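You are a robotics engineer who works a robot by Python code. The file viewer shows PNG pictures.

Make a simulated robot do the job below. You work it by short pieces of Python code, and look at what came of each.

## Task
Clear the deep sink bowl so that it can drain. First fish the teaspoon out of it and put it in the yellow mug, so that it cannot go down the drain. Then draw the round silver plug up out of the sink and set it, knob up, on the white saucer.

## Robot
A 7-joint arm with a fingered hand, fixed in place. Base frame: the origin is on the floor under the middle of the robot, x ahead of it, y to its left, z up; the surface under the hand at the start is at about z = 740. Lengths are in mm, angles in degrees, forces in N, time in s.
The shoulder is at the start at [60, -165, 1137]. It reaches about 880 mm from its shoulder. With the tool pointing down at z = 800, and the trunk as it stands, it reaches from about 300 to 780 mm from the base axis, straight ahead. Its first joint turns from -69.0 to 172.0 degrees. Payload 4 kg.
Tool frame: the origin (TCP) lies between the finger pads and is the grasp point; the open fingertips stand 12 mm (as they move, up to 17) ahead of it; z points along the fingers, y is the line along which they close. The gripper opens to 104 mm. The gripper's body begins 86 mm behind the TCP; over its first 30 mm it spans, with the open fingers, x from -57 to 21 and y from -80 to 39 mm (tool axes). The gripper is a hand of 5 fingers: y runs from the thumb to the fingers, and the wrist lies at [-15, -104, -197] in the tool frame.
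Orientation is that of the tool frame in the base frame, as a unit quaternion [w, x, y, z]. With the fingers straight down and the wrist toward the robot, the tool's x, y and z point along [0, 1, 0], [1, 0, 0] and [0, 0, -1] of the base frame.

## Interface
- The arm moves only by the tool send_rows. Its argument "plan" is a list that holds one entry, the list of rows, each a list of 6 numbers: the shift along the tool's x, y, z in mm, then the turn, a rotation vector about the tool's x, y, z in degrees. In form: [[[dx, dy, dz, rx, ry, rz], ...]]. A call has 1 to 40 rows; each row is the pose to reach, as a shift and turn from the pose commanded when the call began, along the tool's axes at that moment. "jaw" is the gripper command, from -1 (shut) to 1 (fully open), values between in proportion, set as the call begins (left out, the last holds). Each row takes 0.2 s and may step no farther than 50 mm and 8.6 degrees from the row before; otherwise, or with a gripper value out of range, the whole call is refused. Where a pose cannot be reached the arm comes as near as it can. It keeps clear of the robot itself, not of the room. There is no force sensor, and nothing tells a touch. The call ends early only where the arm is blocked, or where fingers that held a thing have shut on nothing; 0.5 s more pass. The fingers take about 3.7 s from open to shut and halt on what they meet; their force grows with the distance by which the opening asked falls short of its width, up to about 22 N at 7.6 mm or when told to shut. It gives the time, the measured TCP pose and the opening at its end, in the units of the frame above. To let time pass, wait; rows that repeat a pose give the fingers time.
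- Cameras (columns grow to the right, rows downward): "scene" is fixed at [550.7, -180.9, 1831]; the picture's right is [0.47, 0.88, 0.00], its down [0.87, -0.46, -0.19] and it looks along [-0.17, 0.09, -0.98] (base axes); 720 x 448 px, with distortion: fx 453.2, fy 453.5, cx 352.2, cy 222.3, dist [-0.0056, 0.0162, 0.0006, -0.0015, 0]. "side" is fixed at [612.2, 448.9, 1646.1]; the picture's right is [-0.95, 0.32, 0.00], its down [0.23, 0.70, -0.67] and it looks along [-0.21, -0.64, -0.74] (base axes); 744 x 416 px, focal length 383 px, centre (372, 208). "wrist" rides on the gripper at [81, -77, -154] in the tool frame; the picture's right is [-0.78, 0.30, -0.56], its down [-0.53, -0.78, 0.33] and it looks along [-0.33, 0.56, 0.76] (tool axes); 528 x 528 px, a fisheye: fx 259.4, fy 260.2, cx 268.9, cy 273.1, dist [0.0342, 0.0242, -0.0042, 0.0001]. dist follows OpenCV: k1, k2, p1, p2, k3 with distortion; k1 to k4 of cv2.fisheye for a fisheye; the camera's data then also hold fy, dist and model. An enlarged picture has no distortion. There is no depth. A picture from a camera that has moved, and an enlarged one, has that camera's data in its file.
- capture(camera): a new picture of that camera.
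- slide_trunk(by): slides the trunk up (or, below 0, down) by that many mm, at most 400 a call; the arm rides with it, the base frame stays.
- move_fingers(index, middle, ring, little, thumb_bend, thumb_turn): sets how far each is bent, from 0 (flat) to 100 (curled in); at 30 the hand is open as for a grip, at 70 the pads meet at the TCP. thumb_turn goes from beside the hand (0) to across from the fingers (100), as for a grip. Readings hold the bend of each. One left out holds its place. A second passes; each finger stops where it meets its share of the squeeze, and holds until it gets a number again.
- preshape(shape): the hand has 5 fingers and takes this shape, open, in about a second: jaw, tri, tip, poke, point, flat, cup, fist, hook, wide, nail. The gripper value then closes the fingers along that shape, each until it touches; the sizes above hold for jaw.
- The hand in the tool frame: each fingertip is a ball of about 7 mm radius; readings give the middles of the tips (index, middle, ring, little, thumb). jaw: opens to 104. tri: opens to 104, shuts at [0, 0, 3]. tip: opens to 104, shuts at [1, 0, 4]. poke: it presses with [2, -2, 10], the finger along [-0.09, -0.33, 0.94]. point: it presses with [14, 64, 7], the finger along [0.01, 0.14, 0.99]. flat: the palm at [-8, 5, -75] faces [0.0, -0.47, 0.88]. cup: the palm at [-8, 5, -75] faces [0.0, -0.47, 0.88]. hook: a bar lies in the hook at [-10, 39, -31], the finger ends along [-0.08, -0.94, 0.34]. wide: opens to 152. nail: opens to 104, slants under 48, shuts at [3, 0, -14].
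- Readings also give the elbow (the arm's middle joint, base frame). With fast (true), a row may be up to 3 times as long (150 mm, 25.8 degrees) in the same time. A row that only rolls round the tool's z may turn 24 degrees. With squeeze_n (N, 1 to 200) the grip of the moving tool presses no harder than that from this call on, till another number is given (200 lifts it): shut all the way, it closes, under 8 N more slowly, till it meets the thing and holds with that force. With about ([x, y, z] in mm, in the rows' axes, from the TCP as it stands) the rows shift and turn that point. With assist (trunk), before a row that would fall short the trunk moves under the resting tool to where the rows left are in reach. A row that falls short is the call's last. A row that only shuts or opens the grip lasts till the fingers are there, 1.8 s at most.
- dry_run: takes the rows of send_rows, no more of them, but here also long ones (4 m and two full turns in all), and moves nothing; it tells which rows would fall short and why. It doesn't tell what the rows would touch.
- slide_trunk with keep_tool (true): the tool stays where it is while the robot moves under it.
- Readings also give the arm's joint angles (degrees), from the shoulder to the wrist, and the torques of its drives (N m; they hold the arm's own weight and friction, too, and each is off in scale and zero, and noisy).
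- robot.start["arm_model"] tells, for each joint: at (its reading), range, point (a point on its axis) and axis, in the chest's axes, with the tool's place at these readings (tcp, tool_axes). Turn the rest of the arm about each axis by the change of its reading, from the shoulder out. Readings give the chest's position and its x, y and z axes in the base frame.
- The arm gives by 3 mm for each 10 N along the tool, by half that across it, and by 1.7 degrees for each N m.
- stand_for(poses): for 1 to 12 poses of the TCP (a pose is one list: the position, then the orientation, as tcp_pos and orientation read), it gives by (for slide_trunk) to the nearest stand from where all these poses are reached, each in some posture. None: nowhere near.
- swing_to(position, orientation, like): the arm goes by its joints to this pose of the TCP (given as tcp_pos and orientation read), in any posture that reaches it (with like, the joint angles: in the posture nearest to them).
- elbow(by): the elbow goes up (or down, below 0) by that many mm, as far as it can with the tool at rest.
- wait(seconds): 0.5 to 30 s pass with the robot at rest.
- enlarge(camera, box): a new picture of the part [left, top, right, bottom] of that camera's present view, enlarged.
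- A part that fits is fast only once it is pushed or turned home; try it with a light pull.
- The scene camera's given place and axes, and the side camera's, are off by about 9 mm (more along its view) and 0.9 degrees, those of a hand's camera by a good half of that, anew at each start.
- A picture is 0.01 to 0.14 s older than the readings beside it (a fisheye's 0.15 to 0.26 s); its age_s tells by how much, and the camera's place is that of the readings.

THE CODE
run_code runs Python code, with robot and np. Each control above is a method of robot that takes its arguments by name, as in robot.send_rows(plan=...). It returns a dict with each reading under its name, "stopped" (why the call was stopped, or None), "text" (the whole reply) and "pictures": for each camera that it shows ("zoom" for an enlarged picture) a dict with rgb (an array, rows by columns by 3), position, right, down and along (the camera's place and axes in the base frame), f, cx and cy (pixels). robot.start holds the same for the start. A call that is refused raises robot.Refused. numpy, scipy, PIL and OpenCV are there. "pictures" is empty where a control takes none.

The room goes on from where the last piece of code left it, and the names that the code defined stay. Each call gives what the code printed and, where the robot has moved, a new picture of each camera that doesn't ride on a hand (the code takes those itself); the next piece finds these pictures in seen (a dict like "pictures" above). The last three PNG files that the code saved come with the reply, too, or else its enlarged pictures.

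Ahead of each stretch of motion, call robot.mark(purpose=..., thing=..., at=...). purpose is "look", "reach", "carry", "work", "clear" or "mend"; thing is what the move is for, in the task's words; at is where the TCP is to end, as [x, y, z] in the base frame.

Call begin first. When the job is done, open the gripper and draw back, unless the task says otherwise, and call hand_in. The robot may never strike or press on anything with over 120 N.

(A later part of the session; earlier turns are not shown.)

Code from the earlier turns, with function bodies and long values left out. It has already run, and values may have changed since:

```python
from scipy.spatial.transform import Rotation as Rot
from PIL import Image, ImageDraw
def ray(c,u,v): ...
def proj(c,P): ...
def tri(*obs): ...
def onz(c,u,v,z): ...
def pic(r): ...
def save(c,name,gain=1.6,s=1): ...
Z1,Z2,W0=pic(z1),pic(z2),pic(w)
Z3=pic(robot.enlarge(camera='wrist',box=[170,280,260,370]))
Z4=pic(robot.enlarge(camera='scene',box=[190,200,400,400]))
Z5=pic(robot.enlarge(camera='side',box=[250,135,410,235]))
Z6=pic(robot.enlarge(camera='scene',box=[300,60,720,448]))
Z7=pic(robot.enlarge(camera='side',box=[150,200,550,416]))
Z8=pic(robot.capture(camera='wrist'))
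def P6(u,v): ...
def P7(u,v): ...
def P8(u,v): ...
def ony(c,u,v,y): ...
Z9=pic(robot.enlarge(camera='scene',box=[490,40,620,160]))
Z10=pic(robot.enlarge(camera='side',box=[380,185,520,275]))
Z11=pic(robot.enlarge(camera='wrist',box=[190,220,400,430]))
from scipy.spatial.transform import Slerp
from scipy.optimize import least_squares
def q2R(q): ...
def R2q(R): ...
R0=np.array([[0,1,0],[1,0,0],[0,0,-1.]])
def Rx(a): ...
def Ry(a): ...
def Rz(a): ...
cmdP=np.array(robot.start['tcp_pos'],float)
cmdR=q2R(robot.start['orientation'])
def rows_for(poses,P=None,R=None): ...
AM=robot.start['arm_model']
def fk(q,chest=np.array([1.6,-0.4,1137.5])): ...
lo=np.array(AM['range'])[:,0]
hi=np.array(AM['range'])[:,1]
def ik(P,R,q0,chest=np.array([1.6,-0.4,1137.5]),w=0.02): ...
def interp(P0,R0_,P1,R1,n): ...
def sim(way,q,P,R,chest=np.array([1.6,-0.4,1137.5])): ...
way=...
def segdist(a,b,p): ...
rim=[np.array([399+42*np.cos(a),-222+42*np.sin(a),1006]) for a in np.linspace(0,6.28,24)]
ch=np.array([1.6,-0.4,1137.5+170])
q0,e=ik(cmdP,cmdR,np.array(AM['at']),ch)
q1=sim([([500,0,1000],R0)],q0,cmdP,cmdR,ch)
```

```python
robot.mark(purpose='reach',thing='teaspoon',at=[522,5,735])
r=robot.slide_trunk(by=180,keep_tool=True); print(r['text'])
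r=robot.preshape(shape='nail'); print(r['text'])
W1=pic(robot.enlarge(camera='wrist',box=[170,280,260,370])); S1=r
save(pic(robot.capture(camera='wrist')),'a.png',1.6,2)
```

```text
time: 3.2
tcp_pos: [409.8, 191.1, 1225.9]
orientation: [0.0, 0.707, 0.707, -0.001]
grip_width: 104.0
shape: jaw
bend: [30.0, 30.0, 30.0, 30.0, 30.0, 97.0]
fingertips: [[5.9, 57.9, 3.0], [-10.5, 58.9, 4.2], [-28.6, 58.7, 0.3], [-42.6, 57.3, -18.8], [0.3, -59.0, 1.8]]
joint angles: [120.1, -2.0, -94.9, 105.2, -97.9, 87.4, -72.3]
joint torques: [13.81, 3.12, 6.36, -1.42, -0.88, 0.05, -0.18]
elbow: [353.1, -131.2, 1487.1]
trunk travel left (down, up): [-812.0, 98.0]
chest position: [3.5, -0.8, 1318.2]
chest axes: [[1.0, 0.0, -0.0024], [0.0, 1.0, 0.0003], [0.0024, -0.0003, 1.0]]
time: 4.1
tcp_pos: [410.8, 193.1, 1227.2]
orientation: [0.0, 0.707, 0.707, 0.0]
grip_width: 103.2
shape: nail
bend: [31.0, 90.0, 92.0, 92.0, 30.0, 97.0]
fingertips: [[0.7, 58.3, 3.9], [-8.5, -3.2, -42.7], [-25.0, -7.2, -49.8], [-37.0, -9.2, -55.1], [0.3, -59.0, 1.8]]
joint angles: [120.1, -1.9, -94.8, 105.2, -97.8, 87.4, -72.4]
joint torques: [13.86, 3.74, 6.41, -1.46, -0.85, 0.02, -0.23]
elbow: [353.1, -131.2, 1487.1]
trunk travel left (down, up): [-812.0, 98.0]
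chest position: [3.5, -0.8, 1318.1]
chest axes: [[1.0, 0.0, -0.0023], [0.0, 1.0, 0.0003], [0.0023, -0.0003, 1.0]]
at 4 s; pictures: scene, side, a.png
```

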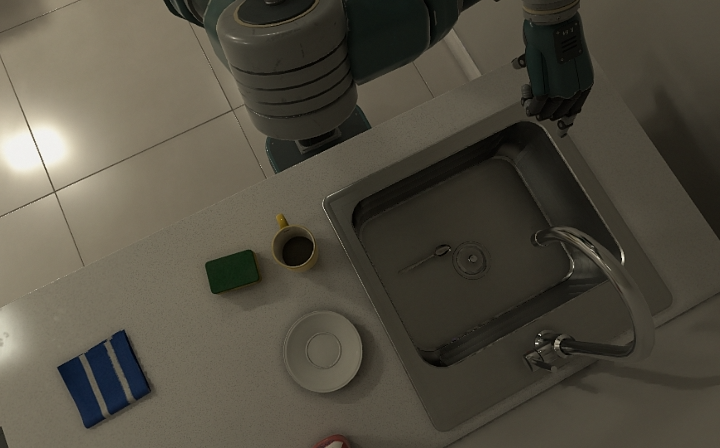

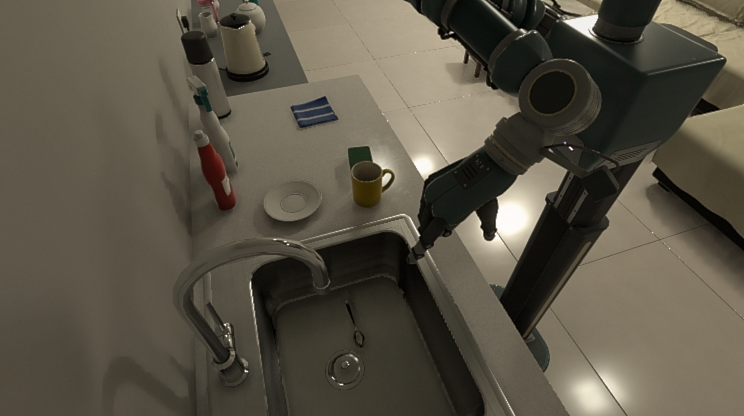

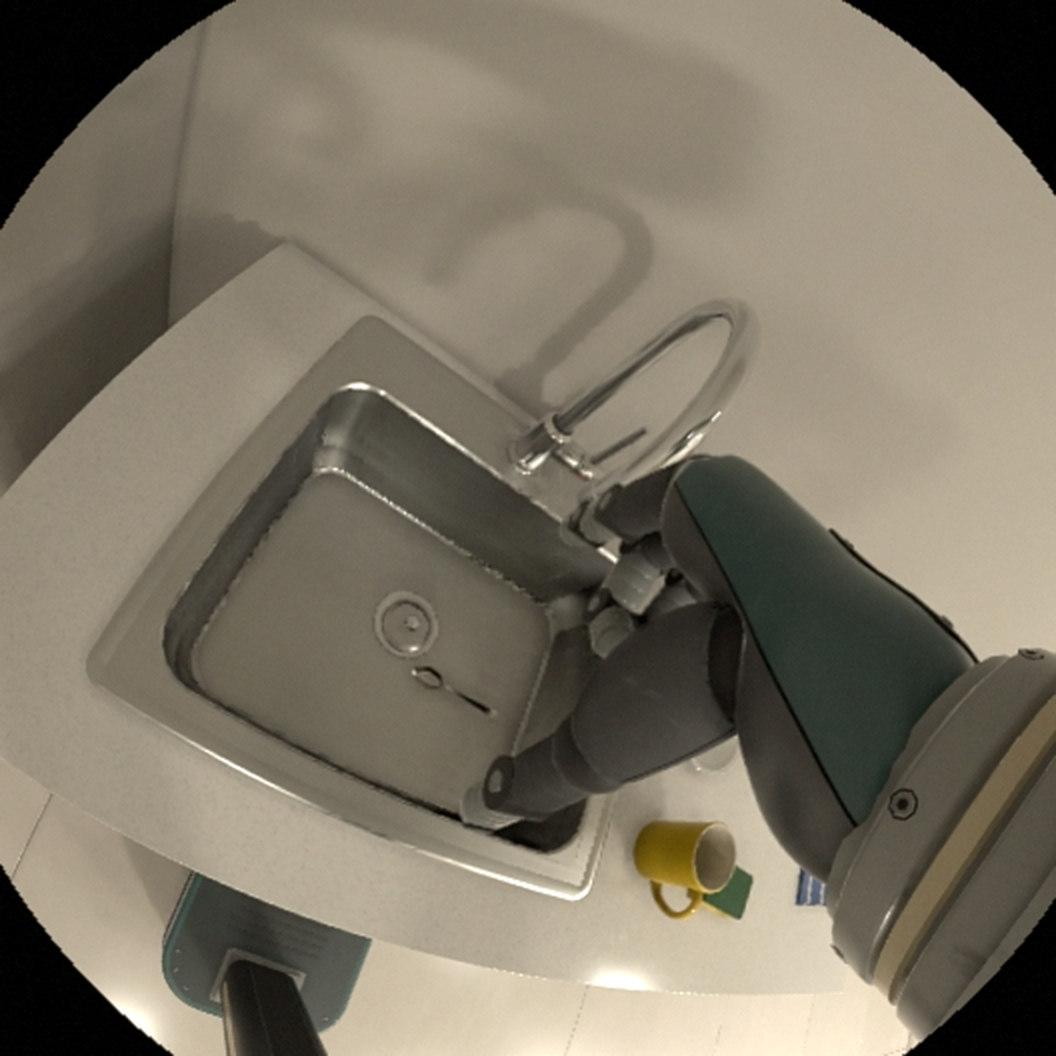

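```python
Z12=pic(robot.enlarge(camera='side',box=[440,30,680,220])); save(Z12,'a.png',2,1.6)
ch=np.array(S1['chest position'])
p,Rr,pts=fk(S1['joint angles'],ch); print(p,pts)
def axes(q):
    R=np.eye(3);out=[]
    for i in range(7):
        a=np.array(AM['axis'][i]);out.append(R@a)
        R=R@Rot.from_rotvec(a/np.linalg.norm(a)*np.radians(q[i]-AM['at'][i])).as_matrix()
    return np.array(out)
ax=axes(S1['joint angles']); print((ax*100))
im=Image.open('a.png');d=ImageDraw.Draw(im)
wc=np.array(S1['tcp_pos'])+R0@[-15,-104,-197]
def circ(c,n,r,k=40):
    n=np.array(n,float);n/=np.linalg.norm(n);a=np.cross(n,[0.1,0.2,1]);a/=np.linalg.norm(a);b=np.cross(n,a)
    return np.array([np.array(c)+r*(np.cos(t)*a+np.sin(t)*b) for t in np.linspace(0,2*np.pi,k)])
for h,col in ((-35,'red'),(0,'yellow'),(35,'cyan')):
    uv=proj(Z12,circ(wc+h*ax[5],ax[5],30))*1.6
    d.line([tuple(x) for x in uv],fill=col)
im.save('a.png')
```

```text
[ 408.   191.4 1229.8] [[  61.   -95.4 1318.2]
 [  61.  -165.4 1318.2]
 [ 149.1 -162.  1369.5]
 [ 354.9 -134.2 1487.5]
 [ 349.8  -30.7 1474.4]
 [ 303.3  176.5 1426.9]
 [ 336.5  176.5 1383. ]]
[[   0.  -100.     0. ]
 [  50.3   -0.   -86.4]
 [  86.4    3.3   50.3]
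 [ -50.4    8.4   86. ]
 [ -21.3   95.2  -21.8]
 [ -76.1  -30.2  -57.5]
 [  60.3   -0.   -79.8]]
at 4 s; pictures: a.png
```

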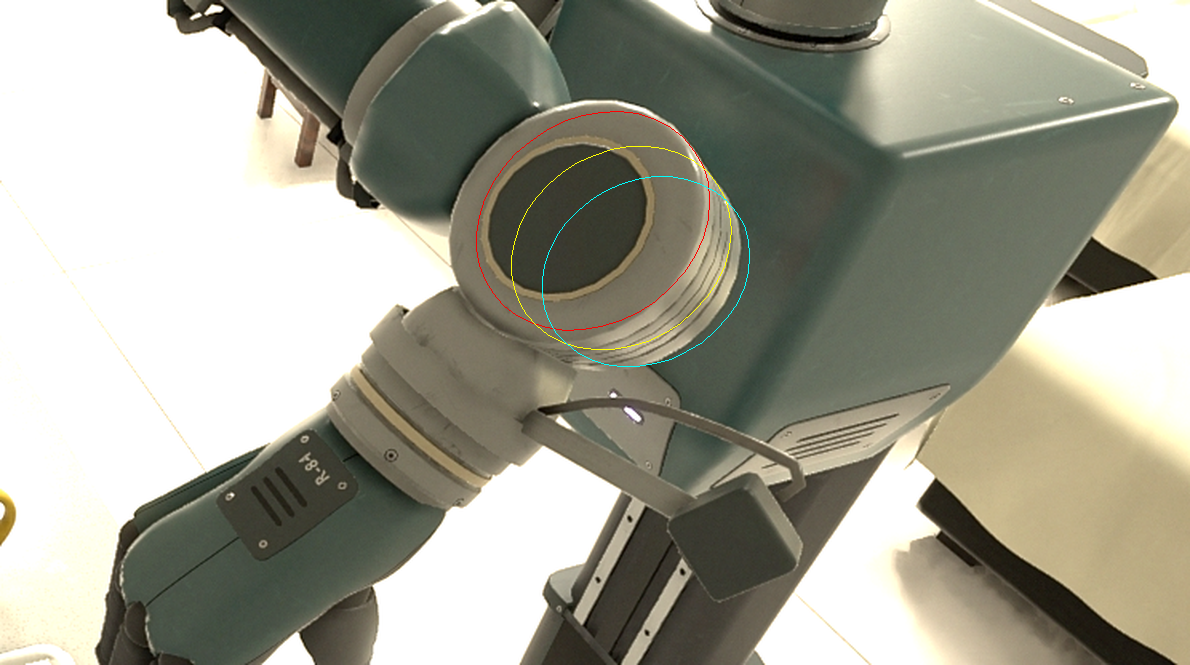

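```python
from math import comb
cmdP=np.array([410.,192.,1226.4]); cmdR=R0.copy()
def bez(ctrl,t):
    n=len(ctrl)-1
    return sum(comb(n,i)*t**i*(1-t)**(n-i)*np.array(c,float) for i,c in enumerate(ctrl))
def path(ctrl,R1,n,rspan=(0,1),ease=True):
    ctrl=[cmdP]+list(ctrl)
    ts=np.linspace(0,1,400);ps=np.array([bez(ctrl,t) for t in ts])
    L=np.r_[0,np.cumsum(np.linalg.norm(np.diff(ps,axis=0),axis=1))];L/=max(L[-1],1e-9)
    sl=Slerp([0,1],Rot.from_matrix([cmdR,R1]));out=[]
    for u in np.linspace(0,1,n+1)[1:]:
        s=(0.75*(3*u*u-2*u**3)+0.25*u) if ease else u
        a=np.clip((s-rspan[0])/(rspan[1]-rspan[0]),0,1)
        out.append((bez(ctrl,np.interp(s,L,ts)),sl(a).as_matrix()))
    return out
def go(poses,**kw):
    global cmdP,cmdR,last
    last=robot.send_rows(plan=[rows_for(poses)],**kw)
    cmdP,cmdR=np.array(poses[-1][0],float),poses[-1][1]
    print(last['text']); print('STOP',last['stopped'],'cmd',cmdP)
    return last
ps=path([[490,20,1100],[521,5,980],[521,5,825]],R0,15)
print(robot.dry_run(plan=[rows_for(ps)])['text'])
S2=go(ps,jaw=-1+2*22/104)
W2=pic(robot.capture(camera='wrist')); save(W2,'a.png',1.6,2)
```

```text
every row is in reach
fingertips at the last pose, as now bent (base frame): [[577.0, 6.0, 823.0], [516.0, -4.0, 869.0], [511.0, -20.0, 876.0], [510.0, -32.0, 882.0], [460.0, 5.0, 824.0]]
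time: 8.1
tcp_pos: [519.8, 4.8, 825.7]
orientation: [0.0, 0.707, 0.707, 0.0]
grip_width: 21.7
shape: nail
bend: [72.0, 93.0, 95.0, 96.0, 50.0, 100.0]
fingertips: [[4.0, 18.2, -12.9], [-9.1, -4.3, -47.4], [-24.8, -6.2, -54.9], [-36.9, -7.9, -61.8], [3.7, -18.9, -13.9]]
joint angles: [77.7, 16.9, -128.2, 93.0, -153.5, 57.5, -65.4]
joint torques: [17.1, -0.15, 5.93, 2.39, -0.8, 0.22, -0.14]
elbow: [383.2, -246.0, 1233.8]
joints allow a turn about the tool's z of: [150.0, -80.0]
trunk travel left (down, up): [-812.0, 98.0]
chest position: [2.9, -2.6, 1317.3]
chest axes: [[1.0, 0.0, -0.0028], [0.0, 1.0, 0.0015], [0.0028, -0.0015, 1.0]]
STOP None cmd [521.   5. 825.]
at 8 s; pictures: scene, side, a.png
```

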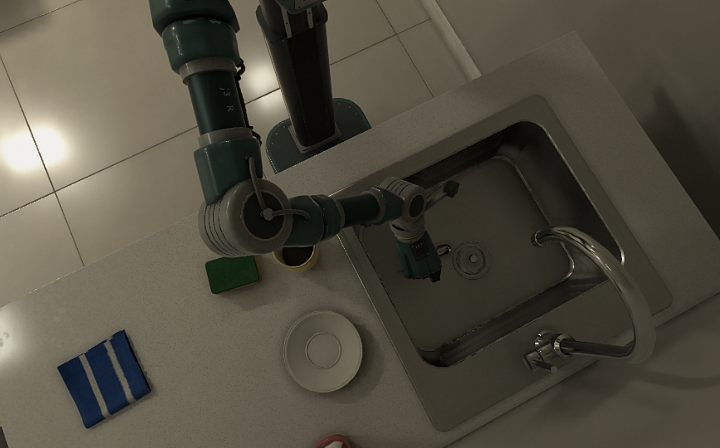

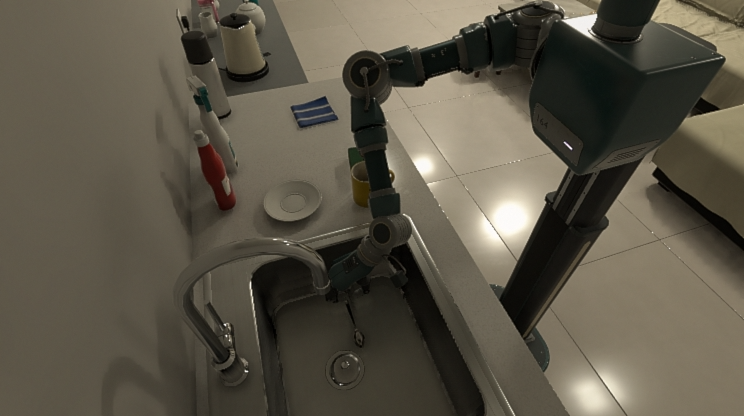

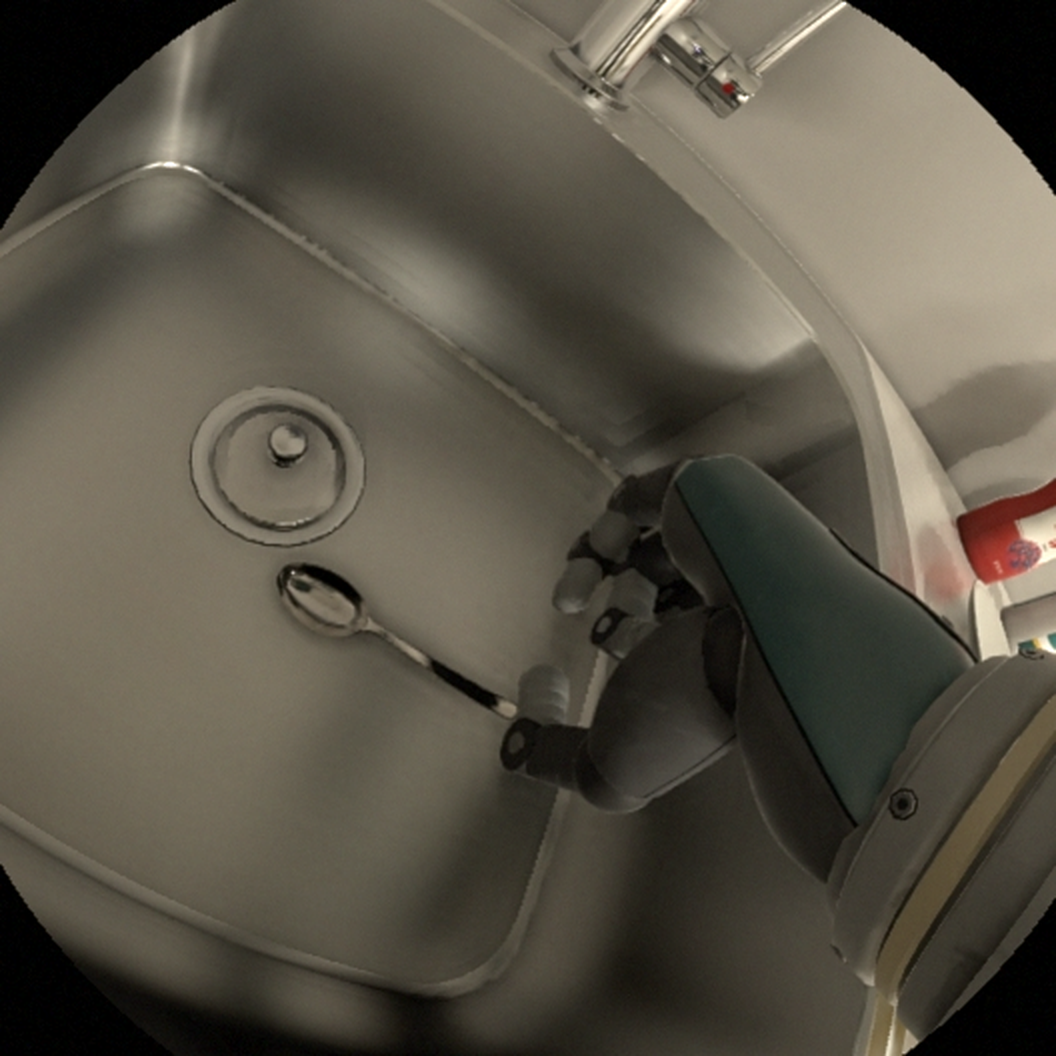

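```python
Z13=pic(robot.enlarge(camera='wrist',box=[85,180,215,330])); save(Z13,'a.png',1.8,2)
Z14=pic(robot.enlarge(camera='wrist',box=[200,255,330,395])); save(Z14,'b.png',2.4,2)
Z15=pic(robot.enlarge(camera='side',box=[300,255,410,355])); save(Z15,'c.png',2.6,1.6)
for z in (Z13,Z14,Z15): print({a:b for a,b in z.items() if a!='rgb'})
```

```text
{'position': array([441.9,  86.3, 981.7]), 'right': array([ 0.3, -0.8,  0.6]), 'down': array([-0.8, -0.5, -0.3]), 'along': array([ 0.6, -0.3, -0.8]), 'f': 754.5, 'cx': 671.3, 'cy': 331.0, 'age_s': 0.19}
{'position': array([441.9,  86.3, 981.7]), 'right': array([ 0.3, -0.8,  0.6]), 'down': array([-0.8, -0.5, -0.3]), 'along': array([ 0.6, -0.3, -0.8]), 'f': 904.1, 'cx': 279.2, 'cy': 64.3, 'age_s': 0.19}
{'position': array([ 612.2,  448.9, 1646.1]), 'right': array([-0.9,  0.3,  0. ]), 'down': array([ 0.2,  0.7, -0.7]), 'along': array([-0.2, -0.6, -0.7]), 'f': 1593.7, 'cx': 442.7, 'cy': -195.5, 'age_s': 0.102}
at 8 s; pictures: a.png, b.png, c.png
```

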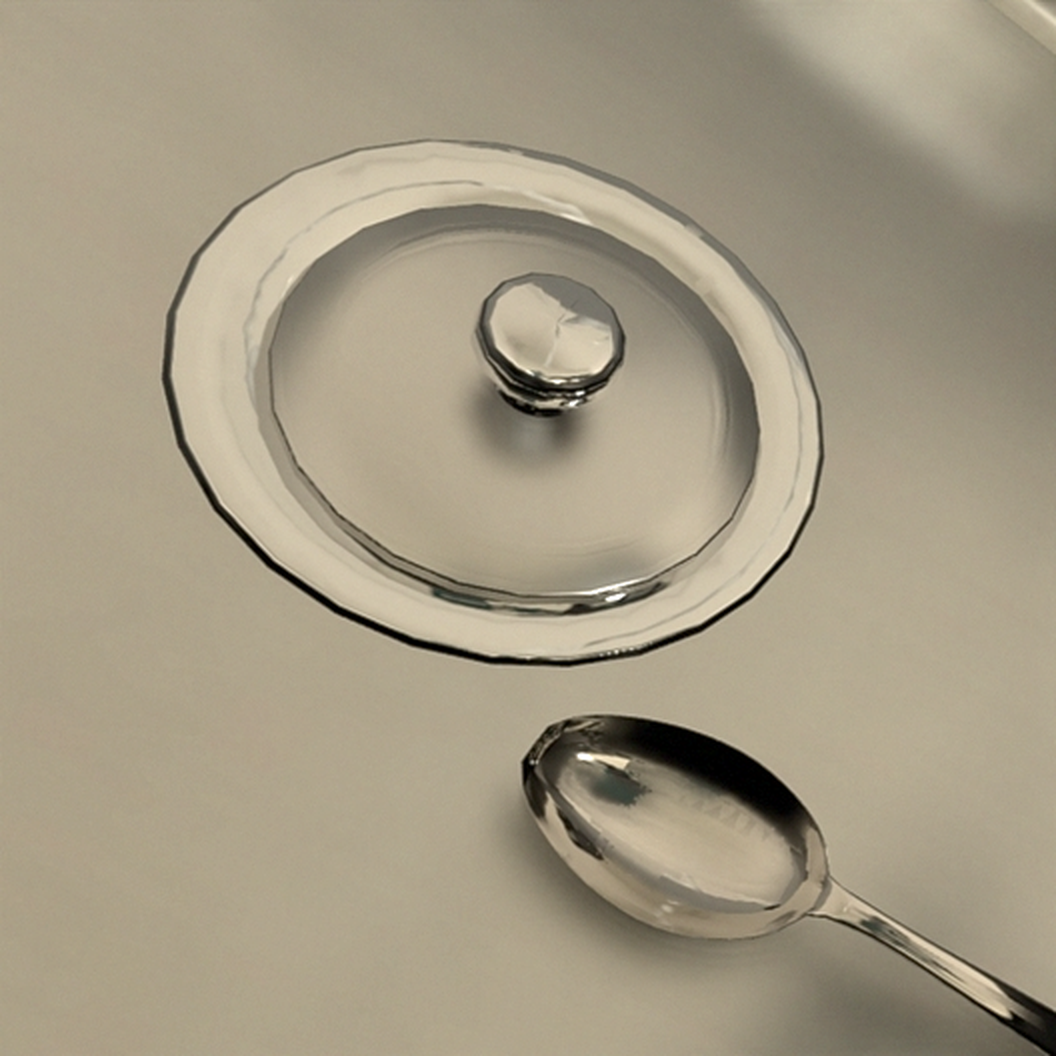

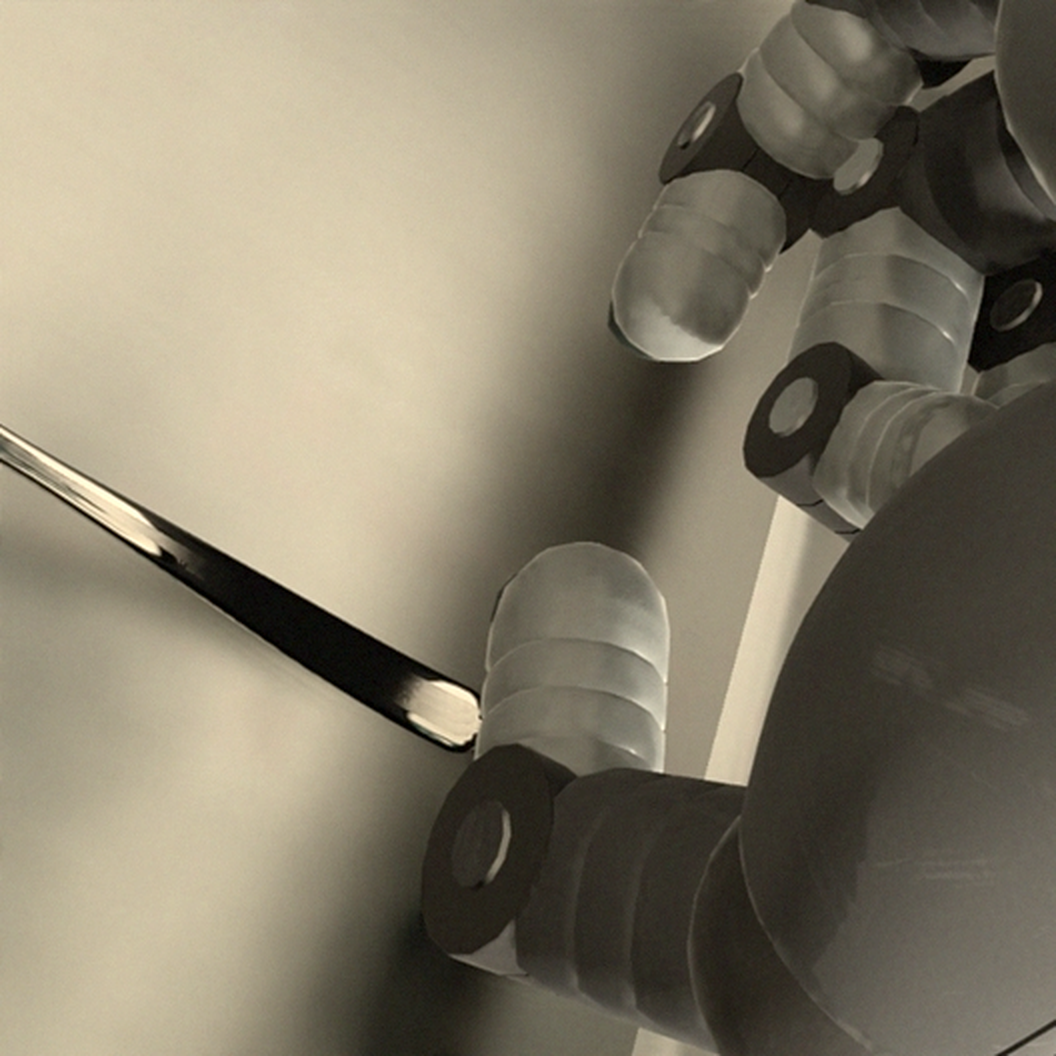

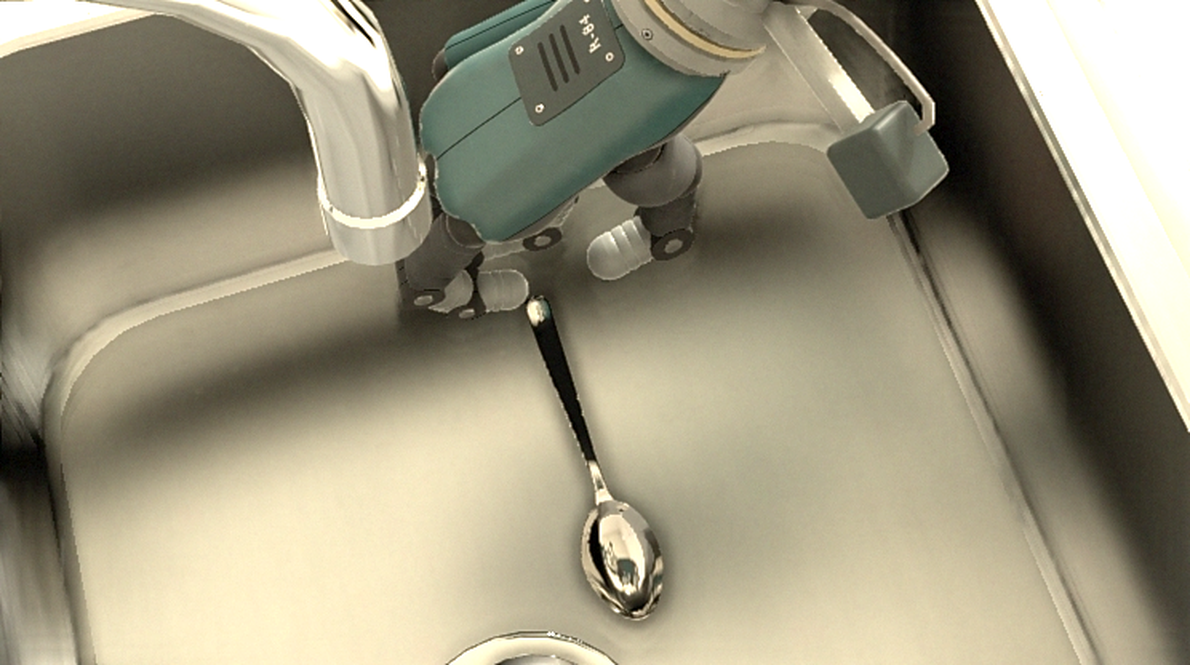

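```python
def sc(c,s,u,v): return (c,(u+.5)/s-.5,(v+.5)/s-.5)
POSE={0:(np.array(robot.start['tcp_pos']),q2R(robot.start['orientation']),np.array([410,192,1226.4])),
      2:(np.array(S2['tcp_pos']),q2R(S2['orientation']),np.array([520.3,4.9,825.4]))}
# obs: (camkey, cam,u,v)
OBS={
'knob':[('sc',Z1,510,230),('sd',Z2,353,283),(0,Z3,234,173),(2,*sc(Z13,2,552.5,329))],
'end':[('sc',Z1,113,309),('sd',Z2,358,37),(0,Z3,465,431),(2,*sc(Z14,2,479,727))],
'neck':[('sc',Z1,298,212),('sd',Z2,396,151),(0,Z3,317,346),(2,*sc(Z13,2,822,897))],
'tip':[('sc',Z1,390,171),('sd',Z2,415,220),(0,Z3,232,304),(2,*sc(Z13,2,533,740))],
'mug':[('sc',Z4,356,104),('sd',Z5,525,153),(0,*sc(Z8,2,715,858))],
'saucer':[('sc',Z4,423.5,338),('sd',Z5,220,282)],
'red':[(0,*sc(Z11,2,473,100)),(2,*sc(W2,2,727,88)),('sd',*P7(249,409))],
'lever':[('sc',*P6(839,574)),('sd',*P7(168,326)),(0,*P8(643,432))]}
TIPS=[(2,[4.0,18.2,-12.9],(2,*sc(Z14,2,680,295))),(2,[3.7,-18.9,-13.9],(2,*sc(Z14,2,580,628))),
(2,[4.0,18.2,-12.9],('sd',*sc(Z15,1.6,510,288))),(2,[3.7,-18.9,-13.9],('sd',*sc(Z15,1.6,609,256))),
(0,[0.3,-59,1.8],('sd',*sc(Z10,1.5,830,348))),(0,[5.9,57.9,3],('sd',*sc(Z10,1.5,297,537))),
(0,[0.3,-59,1.8],('sc',*sc(Z9,1.5,323,140))),(0,[-42.6,57.3,-18.8],('sc',*sc(Z9,1.5,459,560))),
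(0,[0.3,-59,1.8],(0,*sc(Z11,2,262,838))),(0,[5.9,57.9,3],(0,*sc(Z11,2,445,197))),(0,[-10.5,58.9,4.2],(0,*sc(Z11,2,503,243))),(0,[-28.6,58.7,.3],(0,*sc(Z11,2,575,278)))]
FL=[('sc',Z1,u,v) for u,v in [(401,238),(603,242),(500,139.5),(503,341),(430,169),(574,311)]]+\
   [('sd',Z2,u,v) for u,v in [(278.5,305),(426.5,297),(357,226.5),(347,378)]]+\
   [(0,Z3,u,v) for u,v in [(121.5,177),(304,186),(208,88),(216,274.5)]]+\
   [(2,*sc(Z13,2,u,v)) for u,v in [(165,376),(193,258),(300,174),(436,140),(650,189),(777,311),(823,450),(788,560),(700,629),(564,663),(415,643),(272,566)]]
def adj(key,c,X):
    c=dict(c); 
    if key in('sc','sd'):
        e=X[key]; dR=Rot.from_rotvec(np.radians(e[3:])).as_matrix(); c['position']=c['position']+e[:3]
    else:
        P,R,Pb=POSE[key]; e=X['w']; n=X[key]
        dN=Rot.from_rotvec(np.radians(n[3:])).as_matrix()
        dR=dN@Rot.from_rotvec(R@np.radians(e[3:])).as_matrix()
        c['position']=Pb+n[:3]+dN@(c['position']-P+R@e[:3])
    for k in('right','down','along'): c[k]=dR@c[k]
    return c
def BA():
    keys=['sc','sd','w']+list(POSE); names=list(OBS)
    x0=np.r_[np.zeros(6*len(keys)),np.concatenate([tri(*[o[1:] for o in OBS[n]])[0] for n in names]),574,129,741,45]
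    def un(x):
        X={k:x[6*i:6*i+6] for i,k in enumerate(keys)};o=6*len(keys)
        return X,{n:x[o+3*i:o+3*i+3] for i,n in enumerate(names)},x[-4:]
    def perp(o,P,X,s0):
        c=adj(o[0],o[1],X);a,d=ray(c,o[2],o[3]);v=P-a
        sg=np.hypot(s0,np.linalg.norm(v)/c['f']*0.8)
        return (v-d*(v@d))/sg
    def f(x):
        X,Pn,fl=un(x);r=[]
        for k in keys:
            r.append(X[k]/(np.array([6,6,8,.55,.55,.55]) if k in('sc','sd') else np.array([3,3,3,.3,.3,.3]) if k=='w' else np.array([.7,.7,.7,.08,.08,.08])))
        for n in names:
            for o in OBS[n]: r.append(perp(o,Pn[n],X,0.4))
        for k,t,o in TIPS:
            P,R,Pb=POSE[k]; r.append(perp(o,Pb+X[k][:3]+R@t,X,0.8))
        for o in FL:
            a,d=ray(adj(o[0],o[1],X),o[2],o[3]);p=a+d*(fl[2]-a[2])/d[2]
            r.append([(np.linalg.norm(p[:2]-fl[:2])-fl[3])/0.5])
        return np.concatenate(r)
    s=least_squares(f,x0,loss='soft_l1')
    X,Pn,fl=un(s.x); sd=np.sqrt(np.diag(np.linalg.inv(s.jac.T@s.jac)));_,Ps,fs=un(sd)
    print('rms',np.sqrt(np.mean(s.fun**2)),'max',np.abs(s.fun).max())
    for k in keys: print(k,[round(float(a),2) for a in X[k]])
    for n in names: print(n,Pn[n],Ps[n])
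    print('flange',fl,fs)
    return X,Pn,fl
X,Pn,fl=BA()
```

```text
rms 0.6562181191719627 max 2.577761121988402
sc [4.75, 0.76, -12.64, 0.15, 0.47, 0.48]
sd [-2.87, 3.64, 4.28, 0.26, -0.52, -0.36]
w [2.21, 3.57, 2.03, 0.27, 0.04, 0.42]
0 [-0.1, 0.08, -0.13, -0.0, 0.02, -0.02]
2 [0.08, -0.13, 0.15, -0.0, -0.0, -0.0]
knob [571.1 130.2 761.8] [1.3 1.  1.8]
end [519.9 -39.4 738.4] [1.1 1.3 2. ]
neck [520.5  54.  748.3] [1.1 1.1 2. ]
tip [522.1 100.1 745.1] [1.2 1.1 2. ]
mug [ 397.5 -220.2  999.9] [1.6 1.9 2.2]
saucer [ 588.8 -261.5  911.8] [1.7 2.1 2.5]
red [760.4  71.1 960.5] [1.6 1.6 1.7]
lever [ 776.2   65.  1066.3] [1.8 1.9 2.6]
flange [573.  131.3 738.2  45.6] [1.3 1.  1.7 0.2]
at 8 s; pictures: none, as the robot has not moved
```

```python
def onx(c,u,v,x):
    o,d=ray(c,u,v); return (o+d*(x-o[0])/d[0]).round(1)
A14=adj(2,Z14,X);A13=adj(2,Z13,X)
for u,v in [(0,443),(75,492),(155,537),(235,590),(320,645),(410,698),(479,727)]:
    print(onx(*sc(A14,2,u,v),520.1))
for u,v in [(822,897),(870,918),(940,966),(1020,1015)]:
    print(onx(*sc(A13,2,u,v),520.4))
print('width',np.linalg.norm(onz(*sc(A14,2,247,568),745)-onz(*sc(A14,2,222,612),745)),np.linalg.norm(onz(*sc(A14,2,420,663),739)-onz(*sc(A14,2,395,722),739)))
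A6=adj('sc',Z6,X);A7=adj('sd',Z7,X)
for p in [(520,240),(640,180),(760,121),(850,170),(955,340),(930,412),(650,565),(570,530),(465,320)]:
    print(p,onz(*sc(A6,1.6,*p),905))
for p in [(820,235),(900,410),(975,570),(600,143),(400,196)]:
    print('sd',p,onz(*sc(A7,1.6,*p),905))
A4=adj('sc',Z4,X);A5=adj('sd',Z5,X)
print('mug outer',onz(A4,306,105,1000),onz(A4,406,103,1000),'inner',onz(A4,311,105,1000),onz(A4,401,103,1000))
for z in (898,902,906):print('mug base front',onz(A5,527,303,z))
```

```text
[520.1  45.2 749.8]
[520.1  32.8 746.5]
[520.1  20.1 745.5]
[520.1   5.2 741.3]
[520.1 -11.4 737.1]
[520.1 -28.9 734.6]
[520.1 -39.8 737.7]
[520.4  54.2 748.2]
[520.4  46.6 750.1]
[520.4  32.4 745.4]
[520.4  16.2 742.4]
width 6.94622199472488 9.319334740205395
(520, 240) [356.2  -5.7 905. ]
(640, 180) [356.7 149.4 905. ]
(760, 121) [358.3 308.5 905. ]
(850, 170) [456.9 368.6 905. ]
(955, 340) [676.2 364.3 905. ]
(930, 412) [729.3 296.1 905. ]
(650, 565) [727.7 -51.2 905. ]
(570, 530) [ 658.5 -108.1  905. ]
(465, 320) [ 408.9 -102.8  905. ]
sd (820, 235) [345.8  40.9 905. ]
sd (900, 410) [351.7 186.7 905. ]
sd (975, 570) [355.1 295.4 905. ]
sd (600, 143) [479.2 -98.5 905. ]
sd (400, 196) [ 643.2 -100.3  905. ]
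mug outer [ 379.  -256.4 1000. ] [ 414.8 -183.7 1000. ] inner [ 380.9 -252.8 1000. ] [ 413.  -187.3 1000. ]
mug base front [ 407.7 -192.5  898. ]
mug base front [ 408.8 -189.1  902. ]
mug base front [ 409.8 -185.7  906. ]
at 8 s; pictures: none, as the robot has not moved
```

```python
robot.mark(purpose='reach',thing='teaspoon',at=[520.5,4,730])
S3=go(path([[520.7,4,780],[520.7,4,736]],R0,7))
Z16=pic(robot.enlarge(camera='wrist',box=[215,260,335,390])); save(Z16,'a.png',2.6,2)
Z17=pic(robot.enlarge(camera='wrist',box=[95,125,235,295])); save(Z17,'b.png',1.8,2)
Z18=pic(robot.enlarge(camera='side',box=[310,245,430,355])); save(Z18,'c.png',2.6,1.6)
```

```text
time: 9.9
tcp_pos: [518.4, 5.3, 737.9]
orientation: [-0.001, 0.707, 0.707, 0.0]
grip_width: 21.7
shape: nail
bend: [72.0, 93.0, 95.0, 96.0, 50.0, 100.0]
fingertips: [[4.0, 18.2, -12.9], [-9.1, -4.3, -47.4], [-24.8, -6.2, -54.9], [-36.9, -7.9, -61.8], [3.7, -18.9, -13.9]]
joint angles: [64.7, 13.3, -126.8, 76.7, -161.1, 51.1, -65.2]
joint torques: [15.42, -0.52, 5.29, 2.62, -0.77, 0.22, -0.14]
elbow: [358.4, -227.9, 1167.3]
joints allow a turn about the tool's z of: [100.0, -10.0]
trunk travel left (down, up): [-812.0, 98.0]
chest position: [2.8, -2.6, 1317.8]
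chest axes: [[1.0, 0.0, -0.0027], [0.0, 1.0, 0.0015], [0.0027, -0.0015, 1.0]]
STOP None cmd [520.7   4.  736. ]
at 10 s; pictures: scene, side, a.png, b.png, c.png
```

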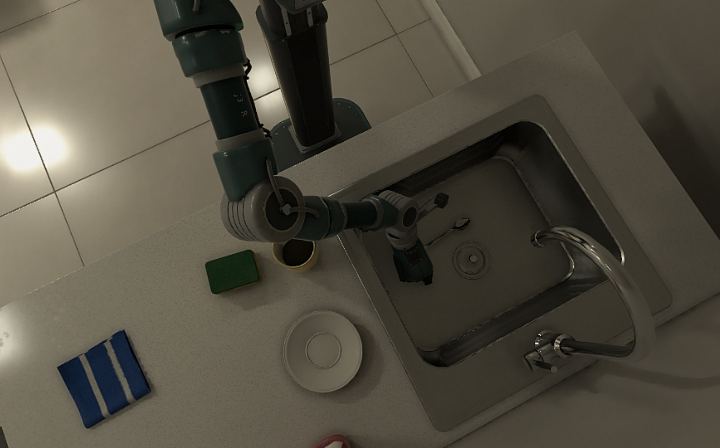

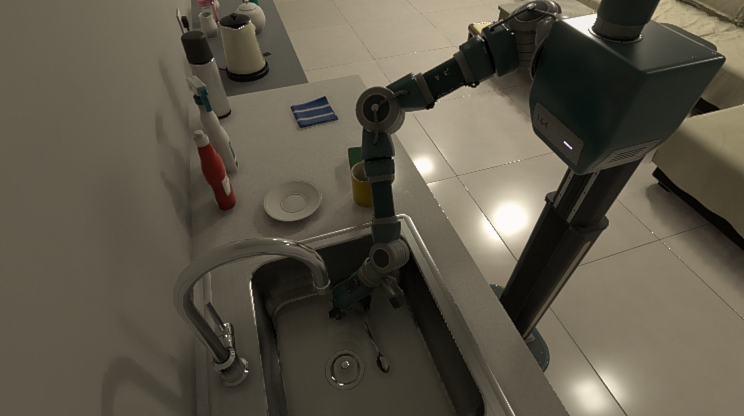

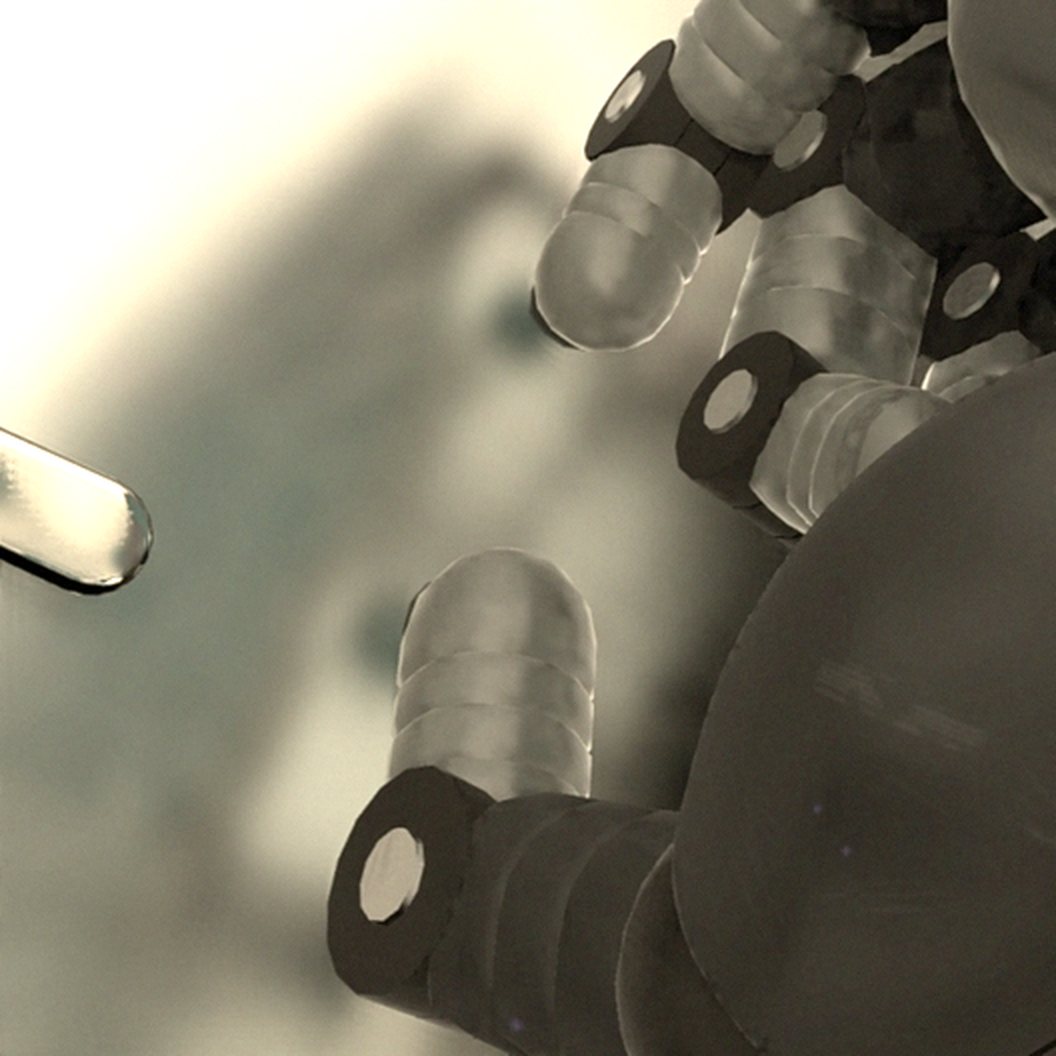

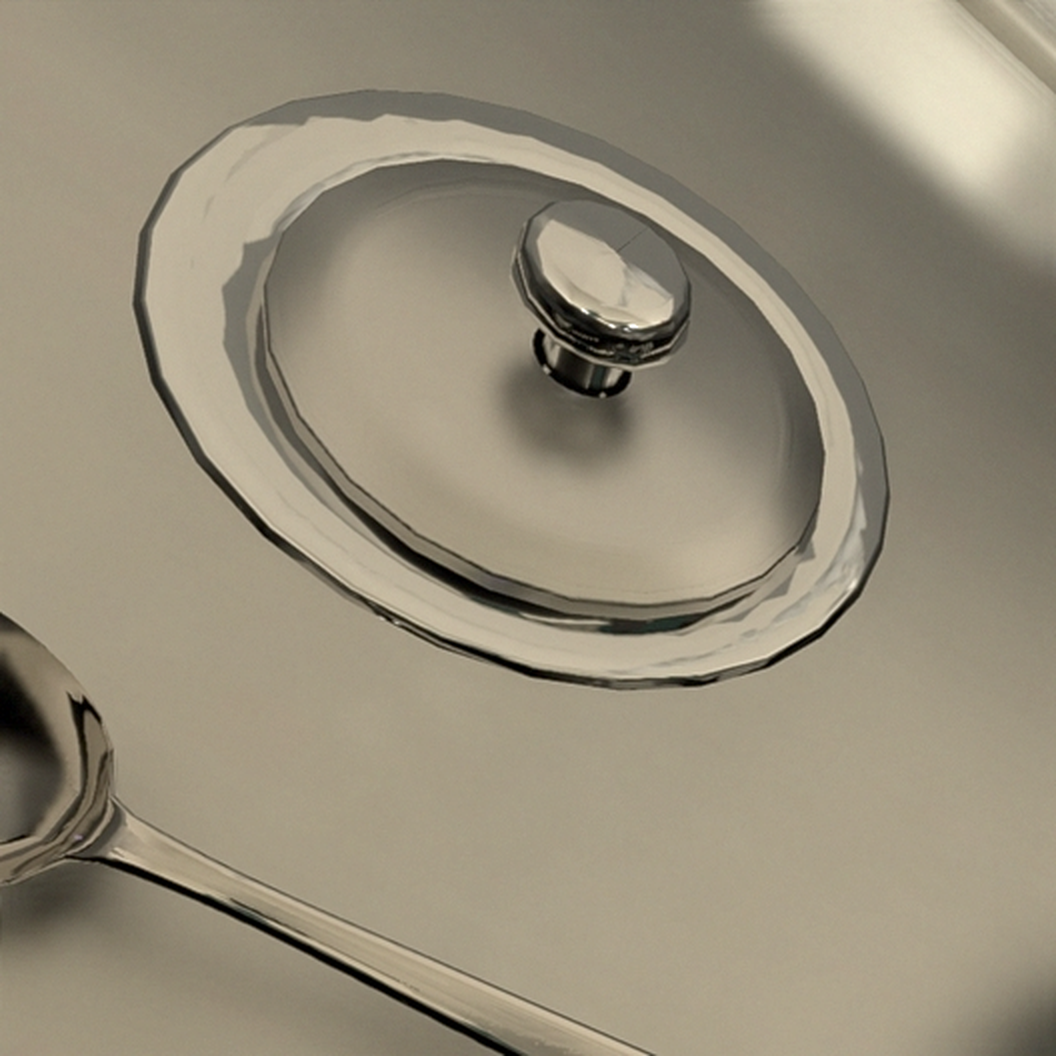

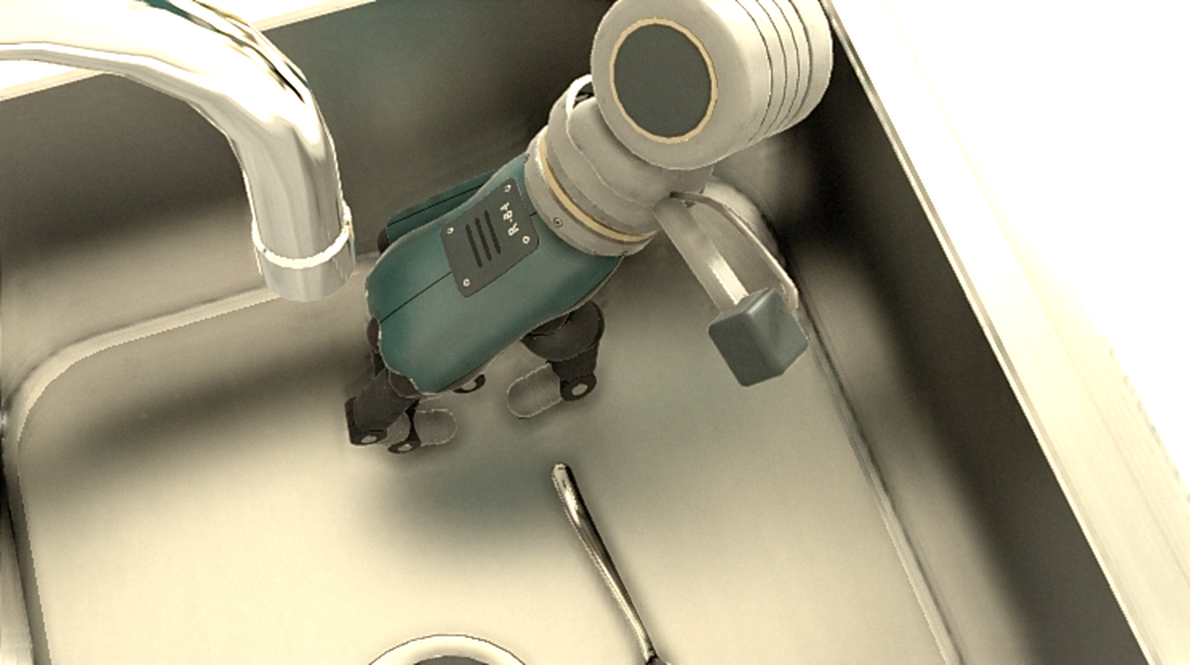

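```python
Z19=pic(robot.enlarge(camera='scene',box=[390,195,510,285])); save(Z19,'a.png',2.2,1.6)
Z20=pic(robot.enlarge(camera='side',box=[315,300,415,395])); save(Z20,'b.png',2.0,1.6)
rr=robot.capture(camera='wrist');W3=pic(rr); save(W3,'c.png',1.8,2); print(rr['text'])
```

```text
taken
at 10 s; pictures: a.png, b.png, c.png
```

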